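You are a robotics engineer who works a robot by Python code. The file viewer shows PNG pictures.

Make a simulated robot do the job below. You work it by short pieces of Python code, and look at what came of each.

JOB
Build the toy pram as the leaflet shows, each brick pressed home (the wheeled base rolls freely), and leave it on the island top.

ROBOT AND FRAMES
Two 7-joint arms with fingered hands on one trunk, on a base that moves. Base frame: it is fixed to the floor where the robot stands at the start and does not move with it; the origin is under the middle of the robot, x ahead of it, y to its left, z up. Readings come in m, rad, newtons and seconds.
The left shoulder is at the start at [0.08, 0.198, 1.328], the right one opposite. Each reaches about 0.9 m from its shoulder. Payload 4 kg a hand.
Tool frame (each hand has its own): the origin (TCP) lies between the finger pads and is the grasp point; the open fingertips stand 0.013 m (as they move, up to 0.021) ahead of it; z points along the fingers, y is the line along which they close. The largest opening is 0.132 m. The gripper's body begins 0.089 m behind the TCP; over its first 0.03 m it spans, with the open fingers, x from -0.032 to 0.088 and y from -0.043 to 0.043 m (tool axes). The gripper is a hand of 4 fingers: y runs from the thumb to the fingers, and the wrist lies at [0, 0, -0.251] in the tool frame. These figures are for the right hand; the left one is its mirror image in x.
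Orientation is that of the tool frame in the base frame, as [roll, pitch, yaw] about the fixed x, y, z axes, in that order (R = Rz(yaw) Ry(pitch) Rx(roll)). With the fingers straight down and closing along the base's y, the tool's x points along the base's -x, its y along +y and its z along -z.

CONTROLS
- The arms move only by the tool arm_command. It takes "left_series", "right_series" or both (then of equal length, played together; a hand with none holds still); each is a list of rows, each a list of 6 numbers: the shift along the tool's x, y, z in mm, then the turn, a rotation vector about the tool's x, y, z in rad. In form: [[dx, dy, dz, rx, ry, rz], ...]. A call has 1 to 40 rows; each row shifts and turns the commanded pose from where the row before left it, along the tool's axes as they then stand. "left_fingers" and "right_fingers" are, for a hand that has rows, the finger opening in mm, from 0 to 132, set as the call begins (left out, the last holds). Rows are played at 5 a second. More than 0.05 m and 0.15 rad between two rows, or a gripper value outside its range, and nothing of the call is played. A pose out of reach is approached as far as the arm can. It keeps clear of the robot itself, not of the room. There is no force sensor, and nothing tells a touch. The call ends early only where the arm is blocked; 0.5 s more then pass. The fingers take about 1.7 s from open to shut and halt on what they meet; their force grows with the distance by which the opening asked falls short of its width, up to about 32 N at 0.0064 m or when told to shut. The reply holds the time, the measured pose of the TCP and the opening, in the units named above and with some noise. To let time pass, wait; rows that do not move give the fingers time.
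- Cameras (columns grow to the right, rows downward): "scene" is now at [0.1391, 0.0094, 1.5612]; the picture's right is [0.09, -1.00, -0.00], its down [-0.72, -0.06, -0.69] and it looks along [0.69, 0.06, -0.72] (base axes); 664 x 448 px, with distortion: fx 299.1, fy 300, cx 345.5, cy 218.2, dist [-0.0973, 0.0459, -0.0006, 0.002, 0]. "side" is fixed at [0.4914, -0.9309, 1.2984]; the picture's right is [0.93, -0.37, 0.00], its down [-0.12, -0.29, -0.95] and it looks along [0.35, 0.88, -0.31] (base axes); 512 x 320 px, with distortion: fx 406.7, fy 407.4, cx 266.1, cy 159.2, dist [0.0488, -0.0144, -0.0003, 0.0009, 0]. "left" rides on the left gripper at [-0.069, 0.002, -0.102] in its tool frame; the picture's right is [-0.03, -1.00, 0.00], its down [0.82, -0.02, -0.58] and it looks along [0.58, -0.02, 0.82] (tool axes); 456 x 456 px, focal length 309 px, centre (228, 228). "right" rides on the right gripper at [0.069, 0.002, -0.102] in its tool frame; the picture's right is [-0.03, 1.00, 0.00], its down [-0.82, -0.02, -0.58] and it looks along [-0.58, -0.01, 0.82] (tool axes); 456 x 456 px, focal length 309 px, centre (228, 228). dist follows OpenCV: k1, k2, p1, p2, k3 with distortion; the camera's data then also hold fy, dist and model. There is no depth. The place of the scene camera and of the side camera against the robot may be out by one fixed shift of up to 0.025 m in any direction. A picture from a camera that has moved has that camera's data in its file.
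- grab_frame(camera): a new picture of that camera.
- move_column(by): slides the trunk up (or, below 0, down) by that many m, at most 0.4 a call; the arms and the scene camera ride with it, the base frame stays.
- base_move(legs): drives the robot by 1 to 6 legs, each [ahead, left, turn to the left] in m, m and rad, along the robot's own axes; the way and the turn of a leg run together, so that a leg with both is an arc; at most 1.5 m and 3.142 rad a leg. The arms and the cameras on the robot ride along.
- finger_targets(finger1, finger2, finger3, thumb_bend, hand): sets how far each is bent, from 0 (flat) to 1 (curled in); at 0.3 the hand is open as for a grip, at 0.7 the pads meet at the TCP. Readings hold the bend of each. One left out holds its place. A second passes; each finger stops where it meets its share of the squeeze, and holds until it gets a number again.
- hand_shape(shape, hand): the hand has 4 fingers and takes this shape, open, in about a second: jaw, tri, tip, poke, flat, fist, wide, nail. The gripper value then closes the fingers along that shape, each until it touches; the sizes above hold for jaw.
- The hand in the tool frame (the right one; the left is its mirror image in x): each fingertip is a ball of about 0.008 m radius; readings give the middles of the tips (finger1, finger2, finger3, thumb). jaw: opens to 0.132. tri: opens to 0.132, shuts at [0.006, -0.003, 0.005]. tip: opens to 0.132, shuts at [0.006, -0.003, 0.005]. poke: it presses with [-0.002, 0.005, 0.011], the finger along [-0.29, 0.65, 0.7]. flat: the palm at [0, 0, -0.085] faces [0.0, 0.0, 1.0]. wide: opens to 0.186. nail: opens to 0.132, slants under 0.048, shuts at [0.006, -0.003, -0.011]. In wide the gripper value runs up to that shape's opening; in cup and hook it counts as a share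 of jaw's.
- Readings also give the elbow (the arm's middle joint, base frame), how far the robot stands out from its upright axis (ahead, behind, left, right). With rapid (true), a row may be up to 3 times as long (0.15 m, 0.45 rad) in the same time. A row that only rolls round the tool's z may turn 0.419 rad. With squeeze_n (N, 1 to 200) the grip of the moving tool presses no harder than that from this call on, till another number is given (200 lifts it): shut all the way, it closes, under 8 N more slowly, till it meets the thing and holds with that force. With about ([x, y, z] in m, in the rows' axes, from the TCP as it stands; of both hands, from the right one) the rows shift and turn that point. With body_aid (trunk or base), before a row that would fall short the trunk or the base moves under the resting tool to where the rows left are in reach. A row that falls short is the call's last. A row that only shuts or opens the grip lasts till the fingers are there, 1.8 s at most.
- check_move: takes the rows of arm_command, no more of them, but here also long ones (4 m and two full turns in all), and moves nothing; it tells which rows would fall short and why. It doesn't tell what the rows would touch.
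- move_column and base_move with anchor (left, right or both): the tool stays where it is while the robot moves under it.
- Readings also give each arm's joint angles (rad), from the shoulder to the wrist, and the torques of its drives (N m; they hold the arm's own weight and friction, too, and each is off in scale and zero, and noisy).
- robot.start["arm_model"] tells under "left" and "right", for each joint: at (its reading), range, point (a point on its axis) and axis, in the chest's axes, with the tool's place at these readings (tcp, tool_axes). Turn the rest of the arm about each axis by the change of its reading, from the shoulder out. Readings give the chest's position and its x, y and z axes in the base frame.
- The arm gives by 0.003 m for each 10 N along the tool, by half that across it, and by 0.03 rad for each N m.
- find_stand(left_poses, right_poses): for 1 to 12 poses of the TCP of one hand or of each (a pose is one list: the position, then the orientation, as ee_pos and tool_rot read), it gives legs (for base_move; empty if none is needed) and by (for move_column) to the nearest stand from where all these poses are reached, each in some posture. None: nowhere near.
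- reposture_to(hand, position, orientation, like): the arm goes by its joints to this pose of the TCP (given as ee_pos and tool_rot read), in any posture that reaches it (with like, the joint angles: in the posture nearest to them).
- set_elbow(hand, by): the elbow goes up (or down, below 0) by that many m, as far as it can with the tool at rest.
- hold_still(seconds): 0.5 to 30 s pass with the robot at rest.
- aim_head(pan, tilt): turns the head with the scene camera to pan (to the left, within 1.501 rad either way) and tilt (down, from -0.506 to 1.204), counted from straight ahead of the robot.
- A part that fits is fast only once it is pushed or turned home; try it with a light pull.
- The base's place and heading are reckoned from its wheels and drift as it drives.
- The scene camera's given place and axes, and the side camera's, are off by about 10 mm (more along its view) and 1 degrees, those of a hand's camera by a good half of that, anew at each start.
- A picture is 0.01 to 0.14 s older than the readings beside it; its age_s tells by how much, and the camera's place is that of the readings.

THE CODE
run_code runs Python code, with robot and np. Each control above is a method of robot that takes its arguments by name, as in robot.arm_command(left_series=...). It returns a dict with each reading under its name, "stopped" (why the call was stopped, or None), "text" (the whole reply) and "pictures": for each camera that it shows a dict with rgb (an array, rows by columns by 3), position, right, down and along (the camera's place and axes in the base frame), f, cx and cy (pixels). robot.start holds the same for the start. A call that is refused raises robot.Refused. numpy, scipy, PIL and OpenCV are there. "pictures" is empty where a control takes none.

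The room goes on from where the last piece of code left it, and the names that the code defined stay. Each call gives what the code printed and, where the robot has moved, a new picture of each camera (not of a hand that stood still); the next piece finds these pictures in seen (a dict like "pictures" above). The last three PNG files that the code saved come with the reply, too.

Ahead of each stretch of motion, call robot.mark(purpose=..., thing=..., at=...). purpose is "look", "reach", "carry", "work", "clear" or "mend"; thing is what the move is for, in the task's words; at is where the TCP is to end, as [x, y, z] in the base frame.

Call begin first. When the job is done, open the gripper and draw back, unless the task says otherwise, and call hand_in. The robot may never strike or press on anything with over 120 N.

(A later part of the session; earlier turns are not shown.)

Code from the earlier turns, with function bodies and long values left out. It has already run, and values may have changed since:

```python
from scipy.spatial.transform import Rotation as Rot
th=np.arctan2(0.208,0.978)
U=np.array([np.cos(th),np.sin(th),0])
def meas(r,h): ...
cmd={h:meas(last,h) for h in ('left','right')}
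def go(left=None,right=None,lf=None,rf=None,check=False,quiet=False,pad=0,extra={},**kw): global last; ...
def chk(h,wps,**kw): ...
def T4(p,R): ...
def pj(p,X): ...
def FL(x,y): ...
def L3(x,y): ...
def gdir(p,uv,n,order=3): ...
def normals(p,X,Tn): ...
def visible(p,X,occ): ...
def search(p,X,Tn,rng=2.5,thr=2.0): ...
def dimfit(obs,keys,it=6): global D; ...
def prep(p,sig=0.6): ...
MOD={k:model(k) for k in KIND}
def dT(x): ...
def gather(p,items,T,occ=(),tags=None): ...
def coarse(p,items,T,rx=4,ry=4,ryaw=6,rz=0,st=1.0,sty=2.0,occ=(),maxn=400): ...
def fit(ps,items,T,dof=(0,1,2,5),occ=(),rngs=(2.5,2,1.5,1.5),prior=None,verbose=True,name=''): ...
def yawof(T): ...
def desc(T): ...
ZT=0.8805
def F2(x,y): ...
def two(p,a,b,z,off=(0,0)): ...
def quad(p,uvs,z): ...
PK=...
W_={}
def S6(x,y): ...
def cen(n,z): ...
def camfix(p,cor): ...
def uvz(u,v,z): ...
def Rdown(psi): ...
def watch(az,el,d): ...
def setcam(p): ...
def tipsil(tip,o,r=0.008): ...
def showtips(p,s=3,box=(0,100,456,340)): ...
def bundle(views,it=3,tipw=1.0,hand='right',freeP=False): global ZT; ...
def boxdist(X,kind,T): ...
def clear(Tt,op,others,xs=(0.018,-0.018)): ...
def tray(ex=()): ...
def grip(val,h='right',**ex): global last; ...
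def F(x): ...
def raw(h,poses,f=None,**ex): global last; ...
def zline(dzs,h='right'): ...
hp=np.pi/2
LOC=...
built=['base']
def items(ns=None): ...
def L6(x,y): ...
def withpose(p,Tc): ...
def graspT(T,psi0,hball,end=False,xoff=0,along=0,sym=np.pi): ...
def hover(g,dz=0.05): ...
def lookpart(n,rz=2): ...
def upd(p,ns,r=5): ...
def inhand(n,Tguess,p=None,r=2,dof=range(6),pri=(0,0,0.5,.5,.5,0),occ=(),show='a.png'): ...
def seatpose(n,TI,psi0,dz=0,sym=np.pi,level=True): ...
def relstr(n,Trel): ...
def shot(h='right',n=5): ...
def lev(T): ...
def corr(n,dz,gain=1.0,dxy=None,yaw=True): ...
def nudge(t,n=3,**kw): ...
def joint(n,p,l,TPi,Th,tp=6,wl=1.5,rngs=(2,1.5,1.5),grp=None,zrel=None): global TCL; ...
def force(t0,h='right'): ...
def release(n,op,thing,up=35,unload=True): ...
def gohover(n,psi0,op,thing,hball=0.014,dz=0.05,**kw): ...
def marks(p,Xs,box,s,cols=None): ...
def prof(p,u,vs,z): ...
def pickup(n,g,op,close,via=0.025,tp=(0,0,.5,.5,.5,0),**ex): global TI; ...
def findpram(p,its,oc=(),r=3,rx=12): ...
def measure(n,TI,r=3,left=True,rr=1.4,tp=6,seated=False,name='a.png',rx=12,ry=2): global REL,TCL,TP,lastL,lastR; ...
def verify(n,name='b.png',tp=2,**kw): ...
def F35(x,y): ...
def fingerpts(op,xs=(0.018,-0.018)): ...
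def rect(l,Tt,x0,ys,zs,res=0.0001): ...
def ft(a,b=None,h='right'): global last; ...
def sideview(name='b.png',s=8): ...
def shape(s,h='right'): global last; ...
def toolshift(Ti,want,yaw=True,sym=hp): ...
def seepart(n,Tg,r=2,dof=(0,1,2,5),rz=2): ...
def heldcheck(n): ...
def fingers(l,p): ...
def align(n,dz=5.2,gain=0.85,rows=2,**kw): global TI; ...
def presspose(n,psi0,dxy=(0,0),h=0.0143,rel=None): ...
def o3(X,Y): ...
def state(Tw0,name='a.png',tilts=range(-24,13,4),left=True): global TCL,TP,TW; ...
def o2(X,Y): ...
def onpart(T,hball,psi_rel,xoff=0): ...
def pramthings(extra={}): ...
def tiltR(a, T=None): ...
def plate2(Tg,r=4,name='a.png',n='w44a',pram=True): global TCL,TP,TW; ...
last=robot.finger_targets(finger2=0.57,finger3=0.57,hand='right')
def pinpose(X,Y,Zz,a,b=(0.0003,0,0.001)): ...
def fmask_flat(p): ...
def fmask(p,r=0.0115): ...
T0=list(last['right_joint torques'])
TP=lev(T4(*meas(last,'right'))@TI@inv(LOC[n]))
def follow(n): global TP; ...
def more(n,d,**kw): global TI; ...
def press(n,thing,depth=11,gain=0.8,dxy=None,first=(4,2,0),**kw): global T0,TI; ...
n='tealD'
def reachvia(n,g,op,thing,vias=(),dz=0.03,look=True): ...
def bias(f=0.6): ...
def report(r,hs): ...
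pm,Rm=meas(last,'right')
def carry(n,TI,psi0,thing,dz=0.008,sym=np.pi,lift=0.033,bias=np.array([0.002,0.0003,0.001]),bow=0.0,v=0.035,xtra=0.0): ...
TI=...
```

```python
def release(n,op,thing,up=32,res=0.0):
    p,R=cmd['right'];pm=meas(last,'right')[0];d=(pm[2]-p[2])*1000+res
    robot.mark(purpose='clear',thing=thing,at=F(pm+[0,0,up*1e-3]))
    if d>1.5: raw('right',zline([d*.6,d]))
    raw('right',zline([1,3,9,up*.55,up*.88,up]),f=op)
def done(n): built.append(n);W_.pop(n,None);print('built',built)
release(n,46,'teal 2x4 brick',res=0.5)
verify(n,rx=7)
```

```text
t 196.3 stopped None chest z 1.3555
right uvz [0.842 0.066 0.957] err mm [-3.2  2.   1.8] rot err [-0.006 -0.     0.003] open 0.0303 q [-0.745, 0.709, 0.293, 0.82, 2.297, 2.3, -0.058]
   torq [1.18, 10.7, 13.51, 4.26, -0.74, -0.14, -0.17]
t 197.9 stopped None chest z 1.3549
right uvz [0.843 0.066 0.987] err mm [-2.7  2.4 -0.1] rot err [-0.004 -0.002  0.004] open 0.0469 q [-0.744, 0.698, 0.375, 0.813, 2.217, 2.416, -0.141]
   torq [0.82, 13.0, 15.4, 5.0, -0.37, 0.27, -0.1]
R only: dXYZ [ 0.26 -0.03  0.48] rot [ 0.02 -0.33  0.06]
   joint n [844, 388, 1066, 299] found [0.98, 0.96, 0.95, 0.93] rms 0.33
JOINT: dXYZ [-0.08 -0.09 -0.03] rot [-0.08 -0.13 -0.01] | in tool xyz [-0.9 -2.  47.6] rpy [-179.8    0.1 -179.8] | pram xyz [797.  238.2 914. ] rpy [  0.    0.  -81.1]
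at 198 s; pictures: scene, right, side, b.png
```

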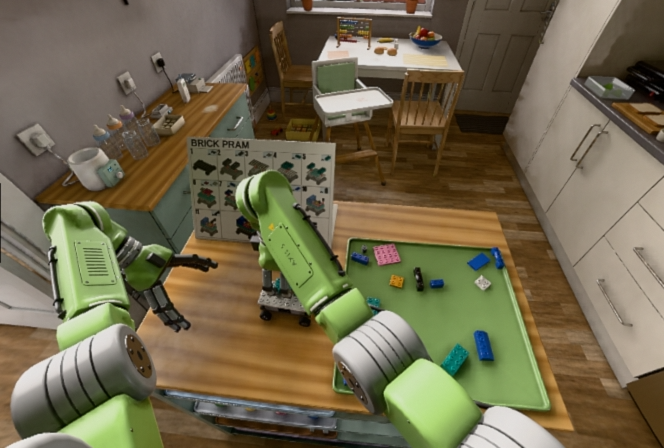

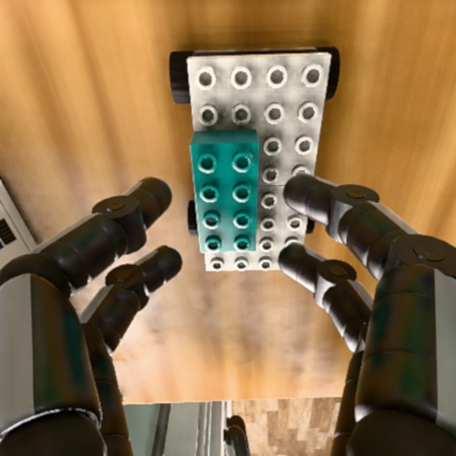

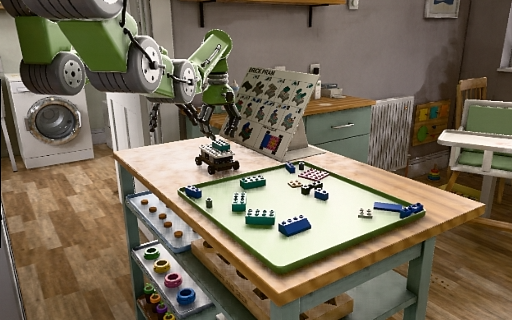

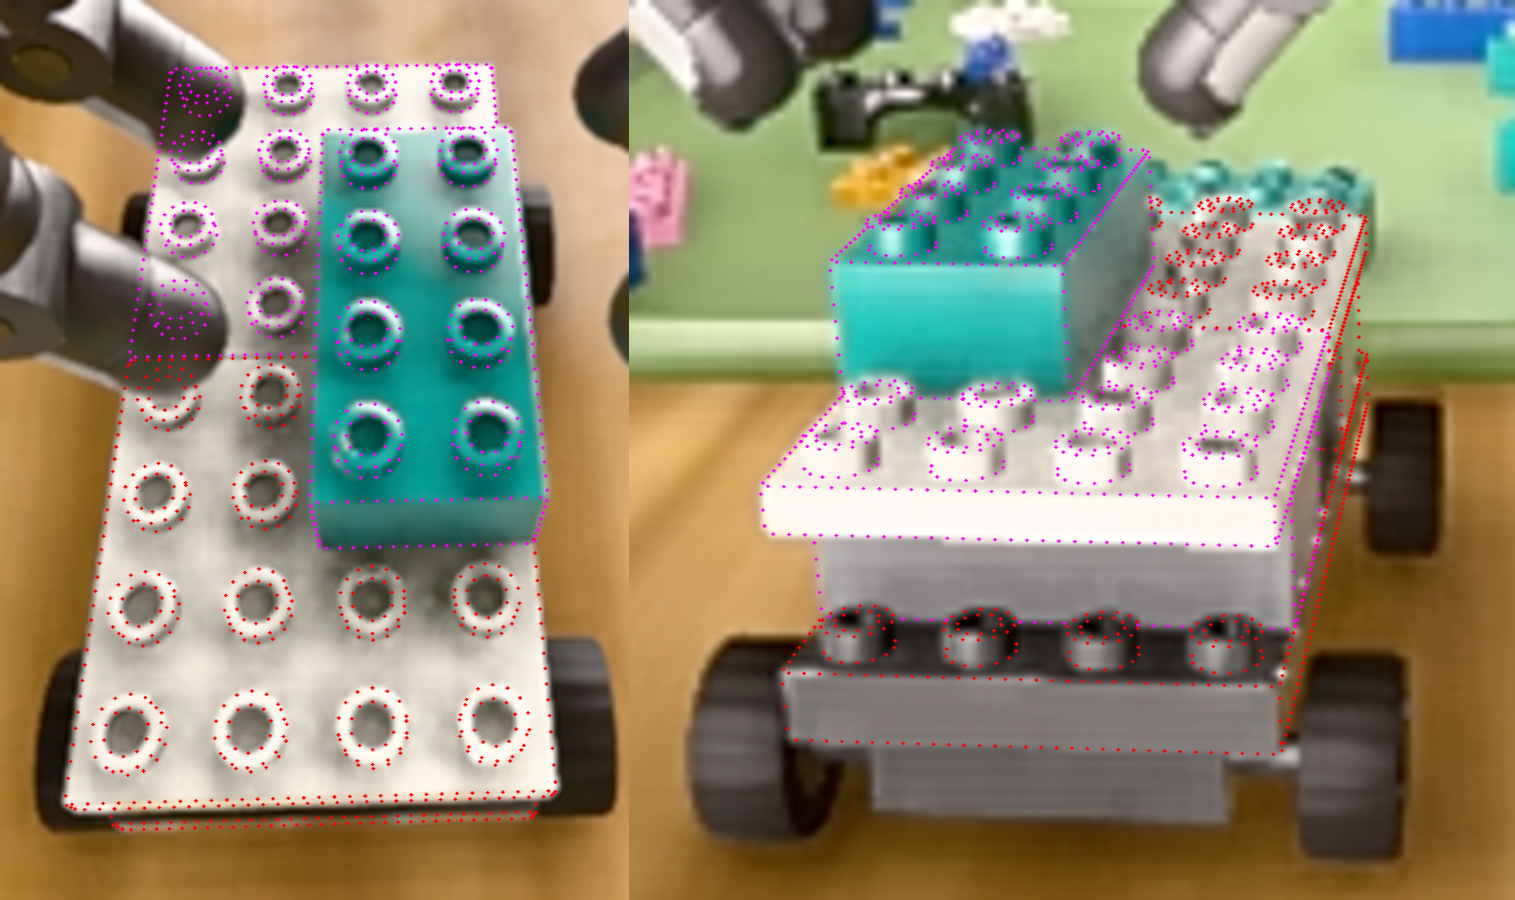

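```python
done(n);n='tealB'
g=graspT(W_[n],np.radians(-33),0.0155,end=True,xoff=-0.018);print(clear(T4(*g),0.078,tray([n])),clear(T4(*g),0.046,tray([n])))
p0,R0=cmd['right']
res=reachvia(n,g,78,'second teal 2x4 brick',[(uvz(0.78,-0.08,p0[2]),Rdown(np.radians(25)))],dz=0.032)
```

```text
built ['base', 'greyA', 'greyB', 'w44a', 'w44b', 'tealD']
[(14.1, 'tealC'), (33.9, 'tealA'), (38.1, 'cylB')] [(18.5, 'tealC'), (27.1, 'cylB'), (45.2, 'tealA')]
(19, 'every row is in reach')
path clear (21.0, 'tealB')
t 202.0 stopped None chest z 1.3519
right uvz [ 0.717 -0.217  0.939] err mm [-2.1  1.9  1.2] rot err [-0.002  0.005  0.005] open 0.0766 q [-0.33, -0.513, 1.044, 1.532, 1.829, 2.88, 1.159]
tealB xyz [763.3 -71.  885.1] rpy [   0.     0.  -111.7] n 410 rms 0.44 found 0.97
 was xyz [764.9 -72.  884.9] rpy [   0.     0.  -111.8]
at 202 s; pictures: scene, right, side, a.png
```

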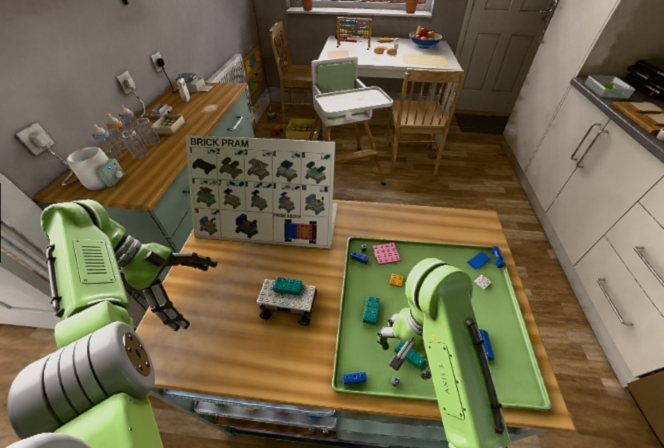

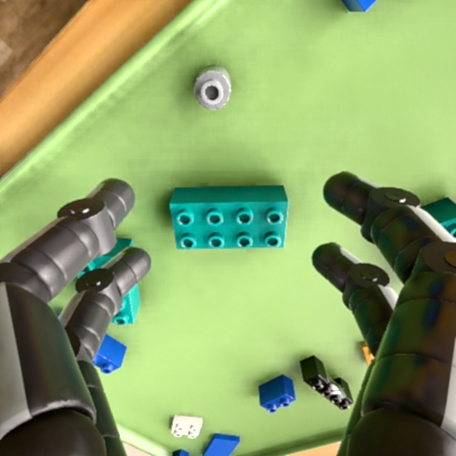

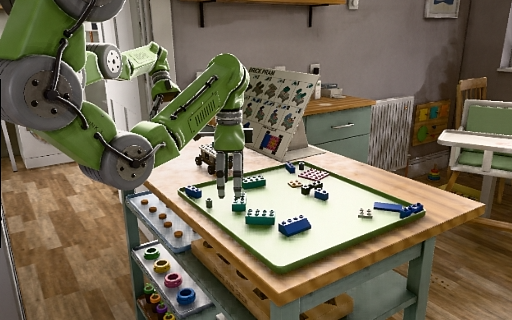

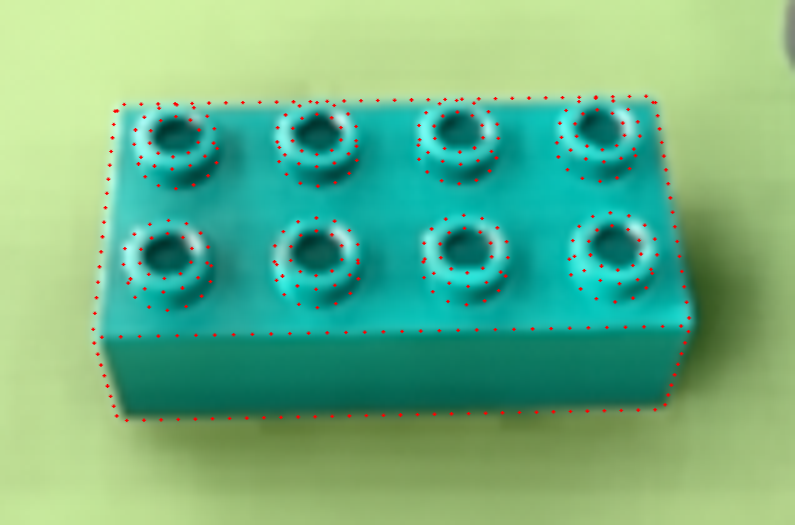

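```python
p,T=res;W_[n]=T;upd(p,['cylB'],3)
g=graspT(T,np.radians(-33),0.0152,end=True,xoff=-0.018);g=(g[0]+bias(0.7),g[1])
pickup(n,g,78,44,via=0.018)
```

```text
cylB xyz [695.3 -50.2 884.9] rpy [  0.    0.  -77.3] n 69 rms 0.52 found 0.99
   was xyz [696.8 -51.  884.9] rpy [  0.    0.  -77.3]
clear [(13.6, 'tealC'), (34.1, 'tealA'), (39.7, 'cylB')]
t 203.2 stopped None chest z 1.3528
right uvz [ 0.718 -0.219  0.904] err mm [-0.5  0.3 -0.4] rot err [-0.002 -0.     0.005] open 0.0766 q [-0.332, -0.436, 0.838, 1.609, 1.997, 2.691, 1.328]
t 204.9 stopped None chest z 1.3529
right uvz [ 0.718 -0.219  0.906] err mm [-0.4  0.6  0.8] rot err [-0.002 -0.001  0.005] open 0.048 q [-0.332, -0.436, 0.84, 1.611, 1.995, 2.693, 1.328]
[[0.018, 0.03, 0.0051], [-0.0188, 0.0369, 0.006], [-0.0187, -0.0371, 0.0055], [0.0174, -0.0297, 0.0046]] [0.57, 0.52, 0.52, 0.57]
held tealB xyz [764.7 -72.3 885. ] rpy [  -0.3   -0.4 -111.9] n 363 rms 0.51 found 0.97
  in tool xyz [-18.4  -0.5  20.7] rpy [179.5   0.3 -89.5]
at 205 s; pictures: scene, right, side, a.png
```

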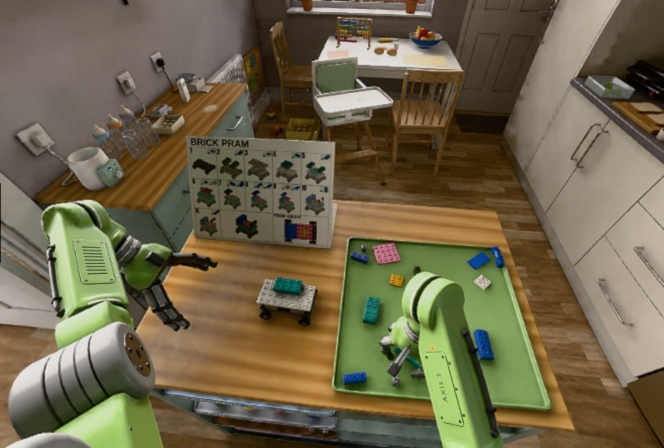

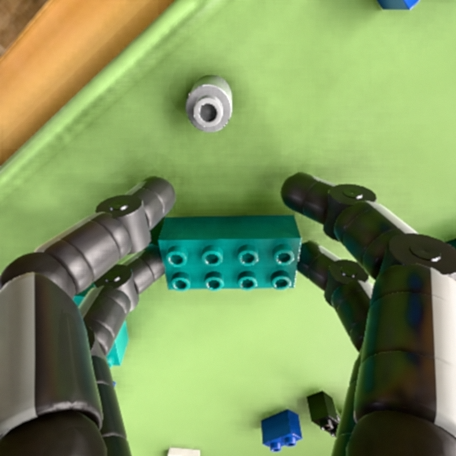

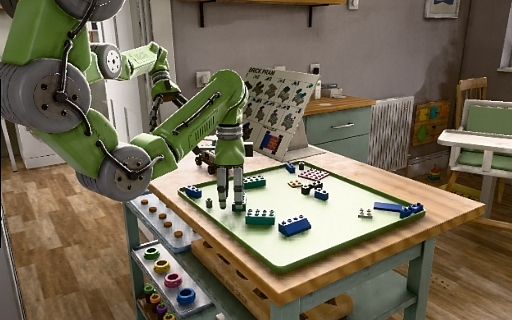

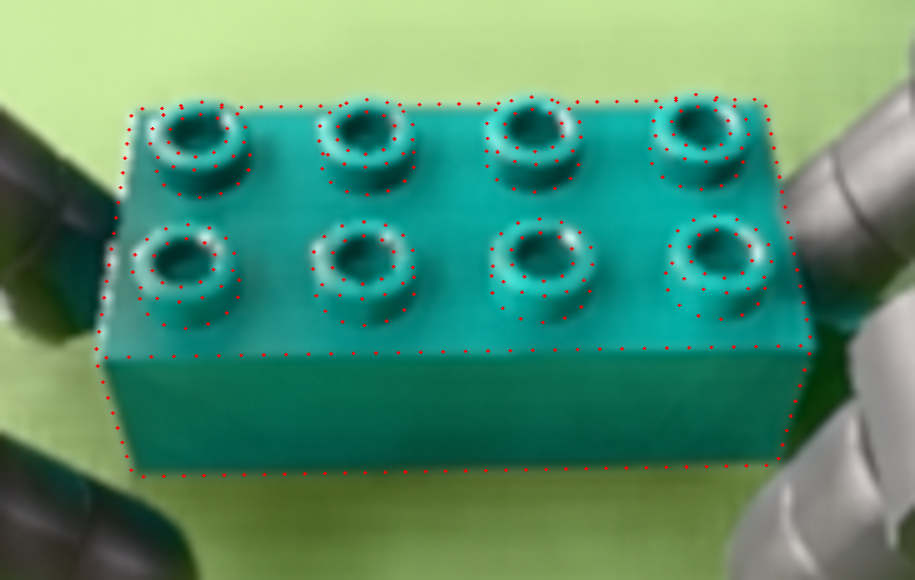

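```python
B0=np.array([0.002,0.0,0.001])
def poff(x=0,y=0): return B0+TP[:3,:3]@np.array([x,y,0])*1e-3
if carry(n,TI,0,'second teal 2x4 brick',lift=0.025,bow=0.04,dz=0.009,bias=poff(0,-3.5)):
    TI=measure(n,TI,r=4,rx=6,tp=3)
```

```text
t 208.0 stopped None chest z 1.3526
right uvz [0.792 0.071 0.97 ] err mm [-1.6  1.1 -0.8] rot err [-0.003  0.001  0.003] open 0.0466 q [-0.813, 0.525, 0.461, 0.962, 2.126, 2.539, 1.396]
R only: dXYZ [-2.28 -3.2  11.84] rot [-0.45 -0.46  0.45]
   joint n [666, 349, 1129, 134] found [0.89, 0.99, 0.96, 0.97] rms 0.33
JOINT: dXYZ [-2.31 -3.18 11.77] rot [-0.39 -0.4   0.5 ] | in tool xyz [-18.2  -0.3  19.9] rpy [179.7   0.3 -89.8] | pram xyz [797.2 237.2 912.2] rpy [  0.    0.  -81.2]
at 208 s; pictures: scene, right, side, a.png
```

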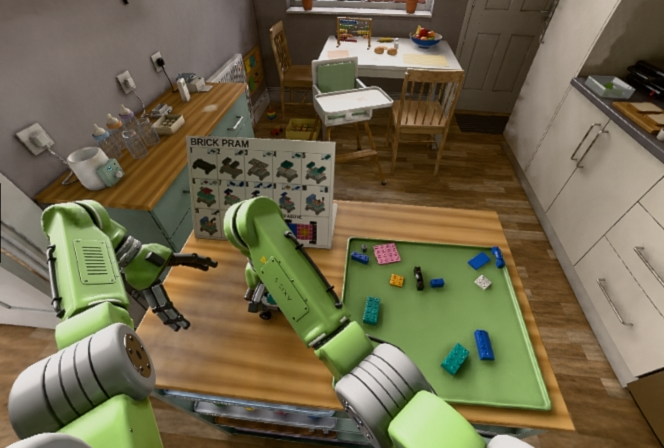

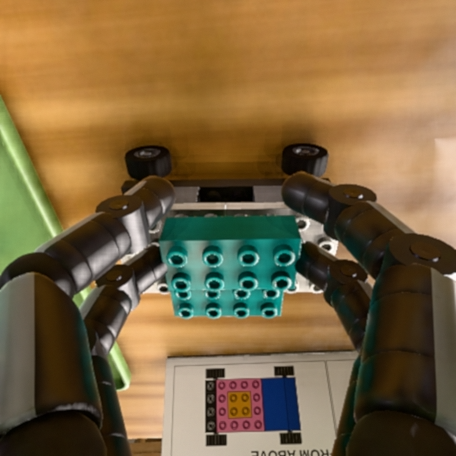

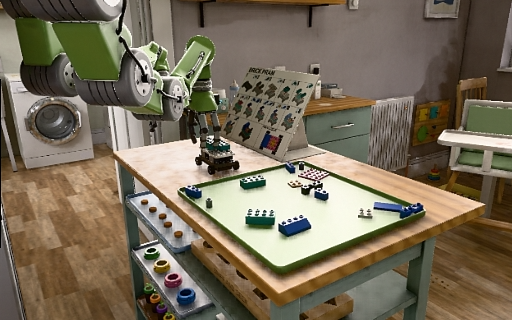

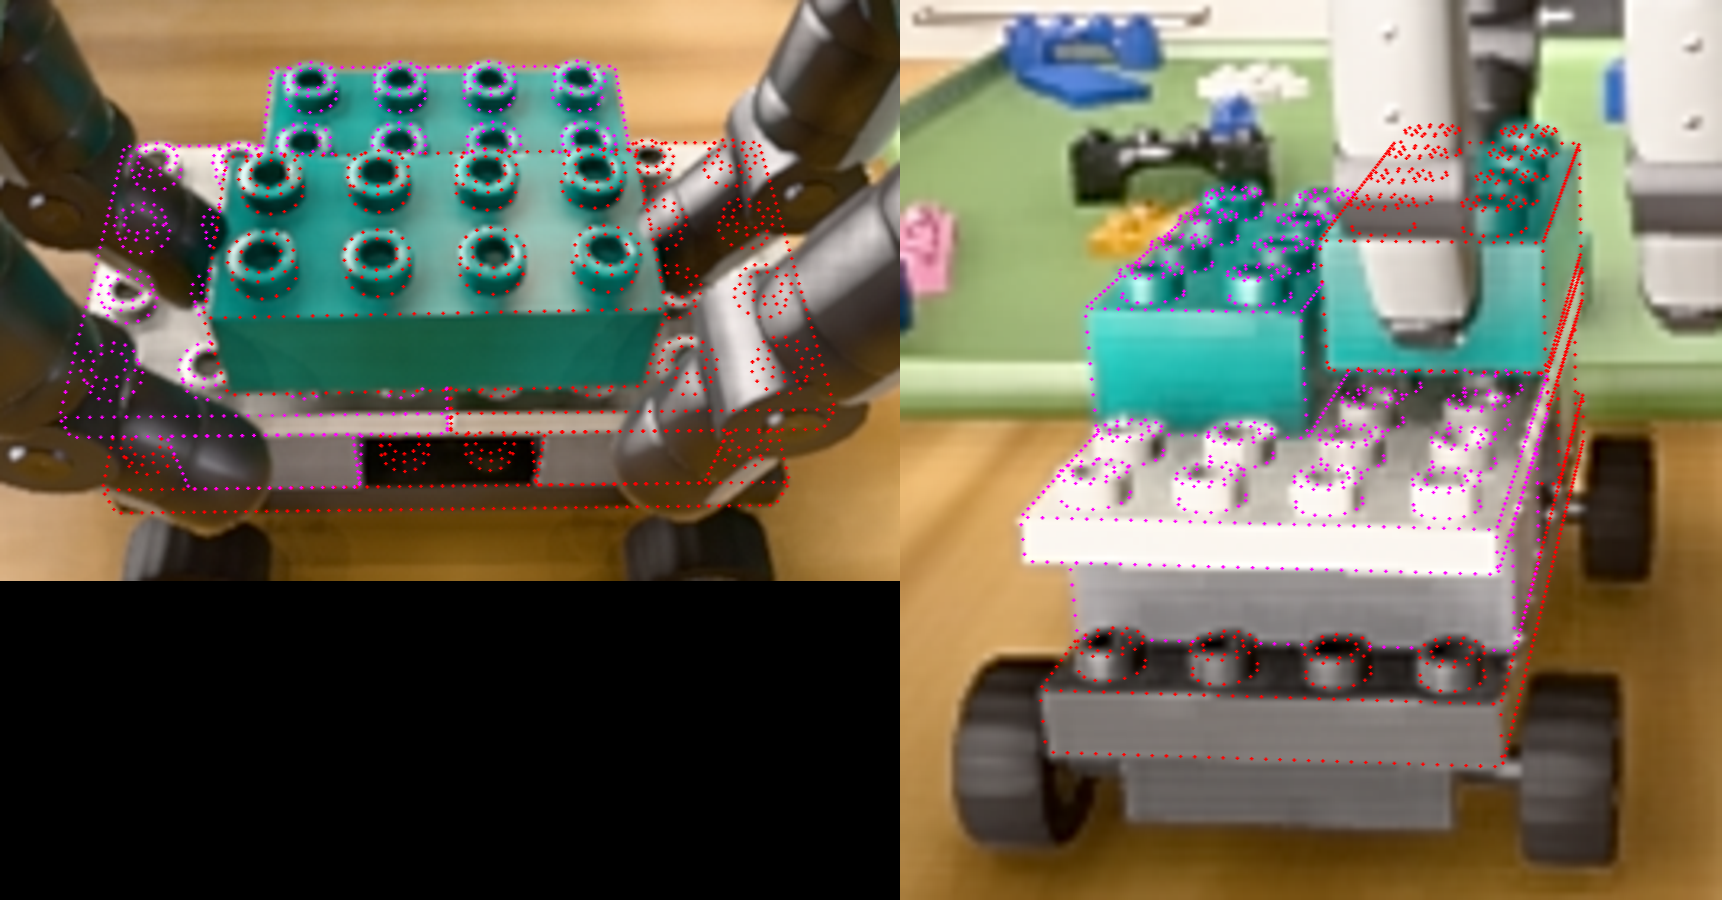

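```python
align(n,5.0,0.92,rows=3,tp=3)
```

```text
t 208.8 stopped None chest z 1.3526
right uvz [0.793 0.068 0.962] err mm [-3.   0.7 -1.5] rot err [-0.002  0.003  0.005] open 0.0466 q [-0.808, 0.529, 0.435, 0.97, 2.15, 2.51, 1.424]
   torq [0.71, 11.81, 15.8, 5.21, -0.2, 0.17, -0.06]
R only: dXYZ [-0.25 -1.51  4.79] rot [-0.49 -0.31 -0.12]
   joint n [721, 349, 1049, 144] found [0.89, 0.99, 0.95, 0.98] rms 0.32
JOINT: dXYZ [-0.26 -1.32  4.62] rot [-0.41 -0.24 -0.04] | in tool xyz [-18.2  -0.3  19.8] rpy [179.8   0.2 -89.8] | pram xyz [796.8 236.9 911.9] rpy [  0.   0. -81.]
at 209 s; pictures: scene, right, side, a.png
```

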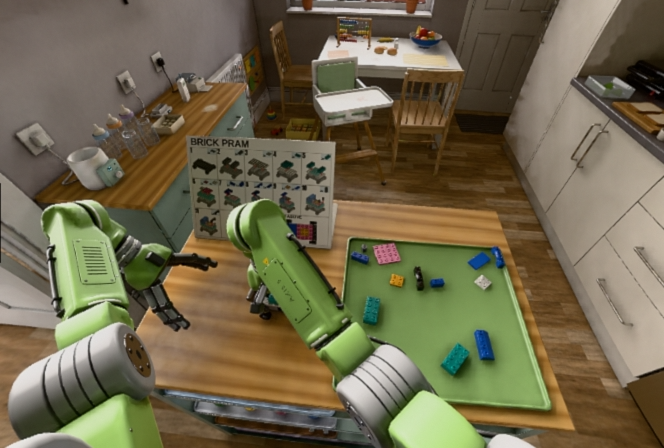

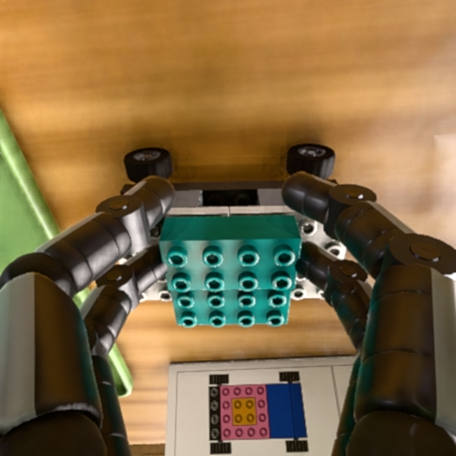

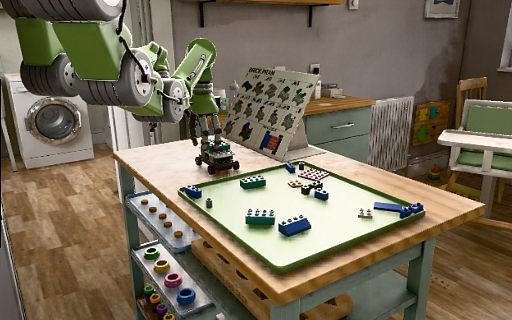

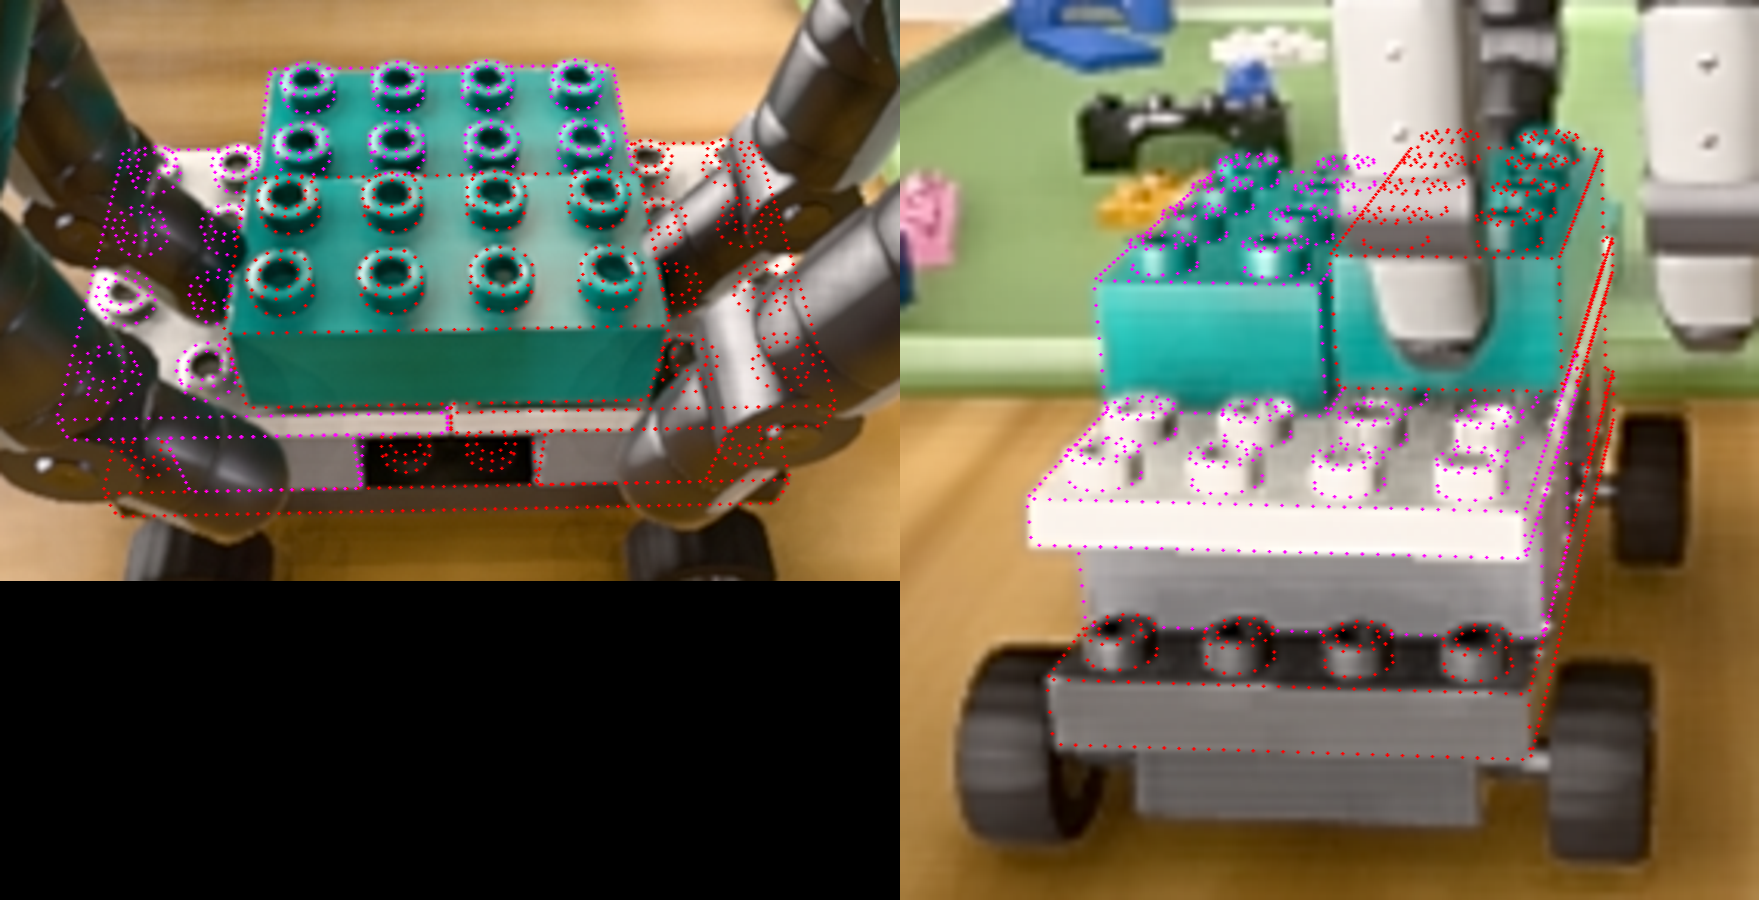

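```python
press(n,'second teal 2x4 brick',depth=17,gain=1.15,first=(4.7,4.2,2.8,0.5))
```

```text
t 211.2 stopped None chest z 1.3519
right uvz [0.796 0.072 0.956] err mm [-2.3  4.9 13.7] rot err [ 0.014 -0.019  0.001] open 0.0474 q [-0.81, 0.546, 0.382, 0.988, 2.201, 2.431, 1.484]
   torq [2.58, 1.63, 0.82, -0.74, -1.09, -0.97, 0.0]
F 23.60135947599978 [[0.018, 0.03, 0.0051], [-0.0178, 0.037, 0.0045], [-0.0176, -0.0359, 0.0044], [0.0174, -0.0297, 0.0046]]
R only: dXYZ [-0.11 -1.28  1.44] rot [-2.15  0.43  0.48]
   joint n [754, 341, 1039, 118] found [0.88, 0.97, 0.95, 0.97] rms 0.34
JOINT: dXYZ [-0.1  -0.56  0.74] rot [-2.03  0.36  0.37] | in tool xyz [-16.7   0.5  16.6] rpy [176.8   0.2 -90.3] | pram xyz [797.1 241.8 913. ] rpy [  0.   0. -81.]
at 211 s; pictures: scene, right, side, b.png
```

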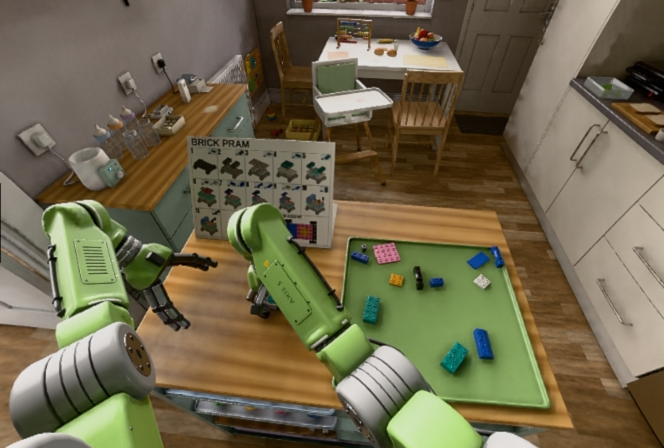

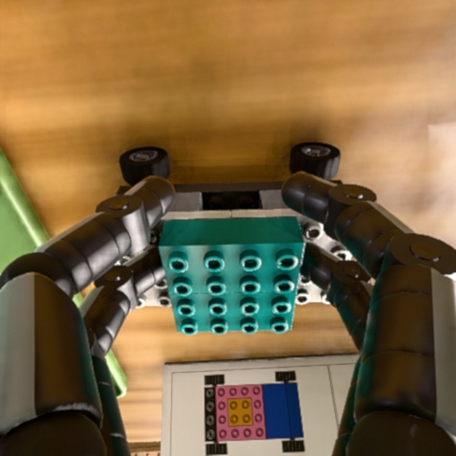

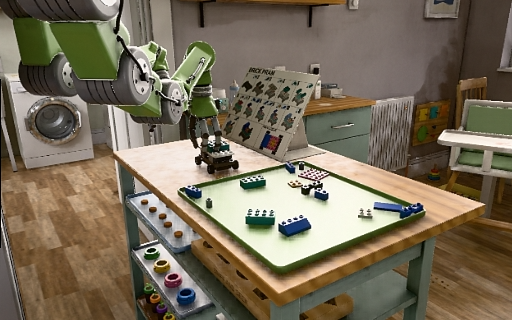

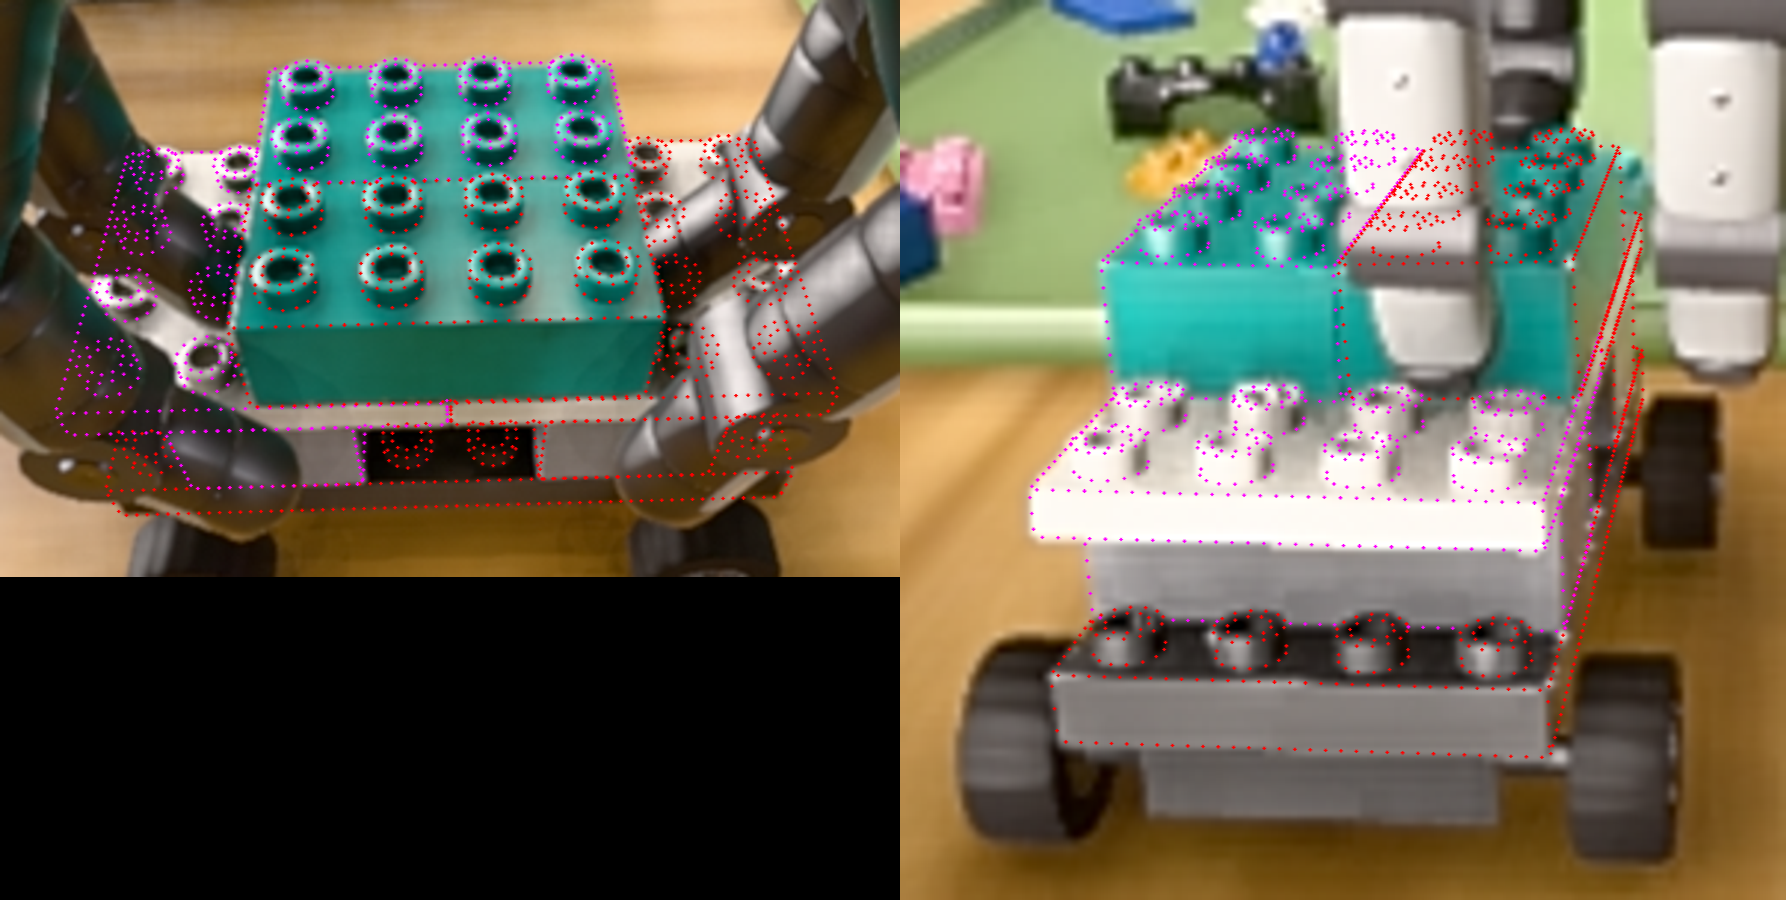

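```python
def lean(n,x,y,d,**kw):
    global TI
    p0,R0=cmd['right'];v=TP[:3,:3]@np.array([x,y,-d])*1e-3
    raw('right',[(p0+v*f,R0) for f in (0.5,1.0)]);print('F',force(T0),last['right_fingertips']);follow(n);TI=measure(n,TI,**{**dict(rx=2,r=1,name='b.png',tp=1,rr=2.1),**kw})
lean(n,0,-2.5,3)
```

```text
t 212.0 stopped None chest z 1.3519
right uvz [0.796 0.072 0.955] err mm [-0.   5.2 16.4] rot err [ 0.018 -0.027  0.001] open 0.0474 q [-0.813, 0.539, 0.384, 0.997, 2.199, 2.428, 1.489]
   torq [1.39, 0.33, -2.32, -1.64, -0.18, 0.23, -0.04]
F 27.599825854982907 [[0.018, 0.03, 0.0051], [-0.0178, 0.037, 0.0045], [-0.0177, -0.0346, 0.0036], [0.0174, -0.0297, 0.0046]]
R only: dXYZ [-0.03 -0.67  0.74] rot [-1.22  0.39  0.43]
   joint n [758, 336, 1028, 121] found [0.88, 0.99, 0.96, 1.0] rms 0.33
JOINT: dXYZ [ 0.   -0.15  0.3 ] rot [-1.01  0.28  0.42] | in tool xyz [-17.2   0.4  16.9] rpy [177.3   0.5 -90.3] | pram xyz [797.1 241.8 913. ] rpy [  0.    0.  -81.1]
at 212 s; pictures: scene, side, b.png
```

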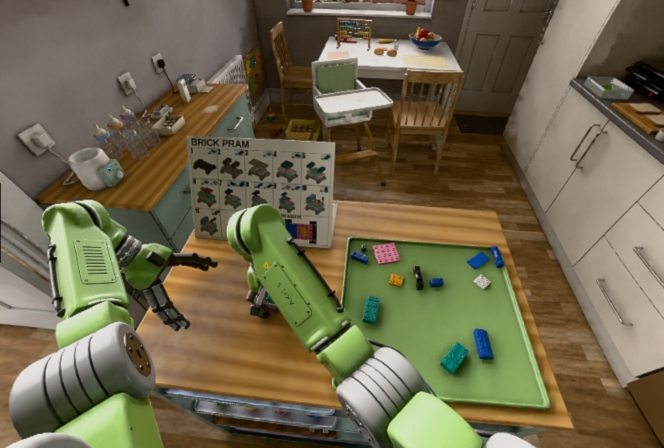

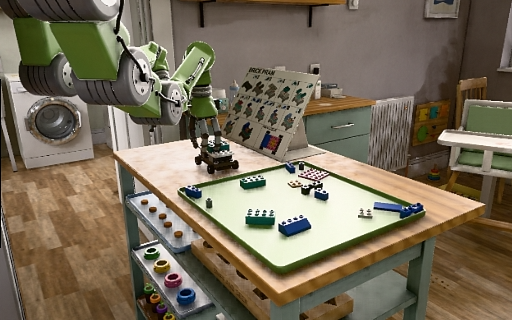

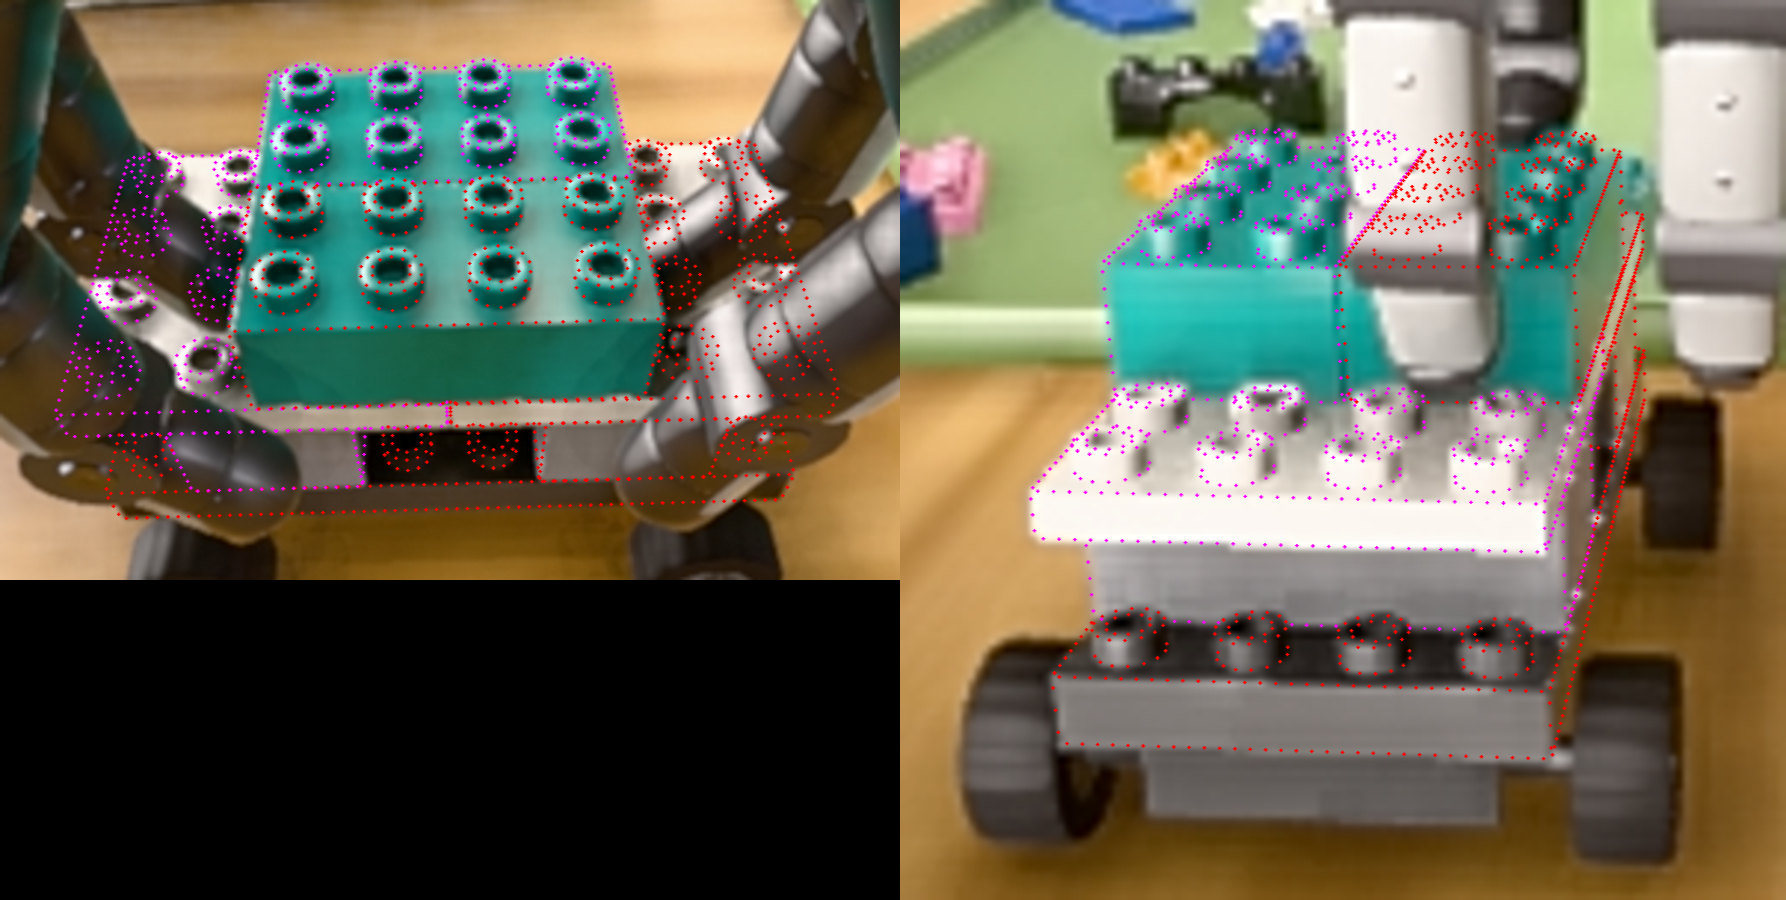

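```python
lean(n,0,-3,1)
```

```text
t 213.1 stopped None chest z 1.351
right uvz [0.794 0.073 0.954] err mm [ 1.   6.3 16.2] rot err [ 0.016 -0.029  0.001] open 0.0474 q [-0.815, 0.529, 0.391, 1.004, 2.19, 2.433, 1.485]
   torq [-0.72, -0.33, -3.31, -2.35, 1.17, 2.16, -0.06]
F 29.360213721940074 [[0.018, 0.03, 0.0051], [-0.0178, 0.037, 0.0045], [-0.0177, -0.0346, 0.0036], [0.0174, -0.0297, 0.0046]]
R only: dXYZ [ 0.08  0.1  -0.04] rot [ 0.04 -0.04  0.05]
   joint n [765, 332, 1031, 112] found [0.9, 0.99, 0.95, 0.98] rms 0.33
JOINT: dXYZ [ 0.09  0.25 -0.13] rot [ 0.19 -0.13 -0.05] | in tool xyz [-18.2   0.3  16.9] rpy [178.4   0.8 -89.9] | pram xyz [795.8 242.5 912.3] rpy [  0.    0.  -81.1]
at 213 s; pictures: scene, side, b.png
```

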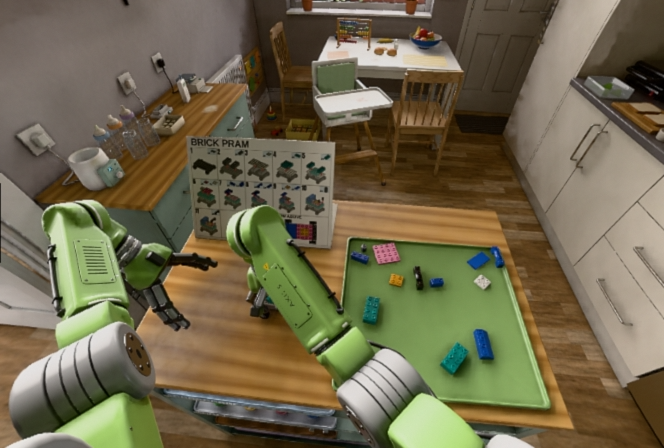

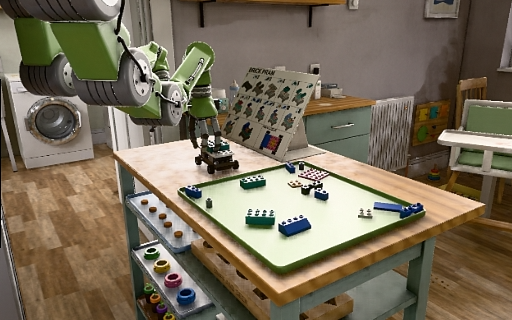

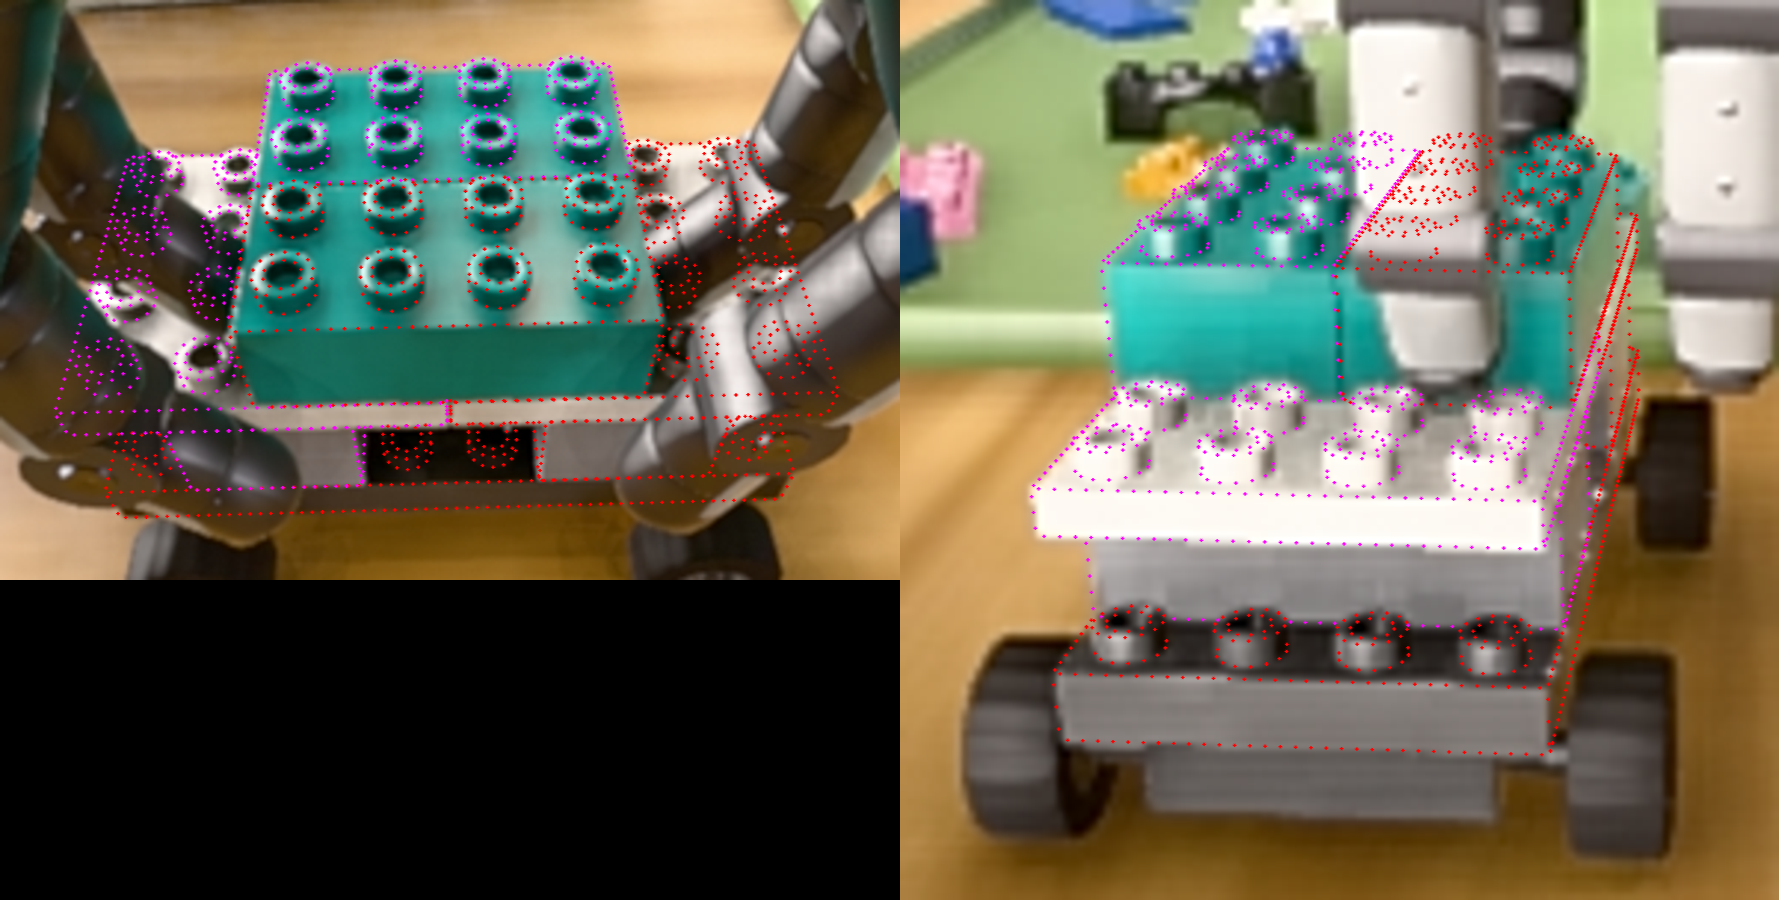

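```python
def release(n,op,thing,up=32,fb=(0.002,-0.001,0.001)):
    p,R=cmd['right'];pm=meas(last,'right')[0];t=pm+np.array(fb)
    robot.mark(purpose='clear',thing=thing,at=F(pm+[0,0,up*1e-3]))
    if t[2]-p[2]>0.002: raw('right',[(p+(t-p)*f,R) for f in (0.6,1.0)])
    raw('right',zline([1,3,9,up*.55,up*.88,up]),f=op)
release(n,74,'second teal 2x4 brick')
verify(n,rx=7,tp=1)
```

```text
t 213.8 stopped None chest z 1.3517
right uvz [0.796 0.075 0.958] err mm [-0.8  3.7  2.4] rot err [ 0.002 -0.006  0.002] open 0.0474 q [-0.815, 0.553, 0.394, 0.97, 2.18, 2.464, 1.464]
   torq [1.14, 10.1, 13.22, 4.05, -0.05, 0.52, -0.1]
t 216.3 stopped None chest z 1.3521
right uvz [0.794 0.073 0.987] err mm [-2.6  1.4 -0.4] rot err [-0.002  0.005  0.001] open 0.0694 q [-0.812, 0.543, 0.496, 0.934, 2.079, 2.599, 1.358]
   torq [1.38, 12.4, 16.73, 5.18, -0.2, 0.13, -0.06]
R only: dXYZ [-0.29  0.59 -0.77] rot [-0.1   0.2   0.36]
   joint n [1113, 338, 1069, 192] found [0.63, 0.86, 0.68, 0.92] rms 0.30
JOINT: dXYZ [-0.16  1.24 -1.65] rot [-0.09  0.25  0.33] | in tool xyz [-19.5  -4.2  50.9] rpy [-179.8   -0.3  -92.4] | pram xyz [795.4 238.3 911.7] rpy [  0.    0.  -78.9]
at 217 s; pictures: scene, right, side, b.png
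```

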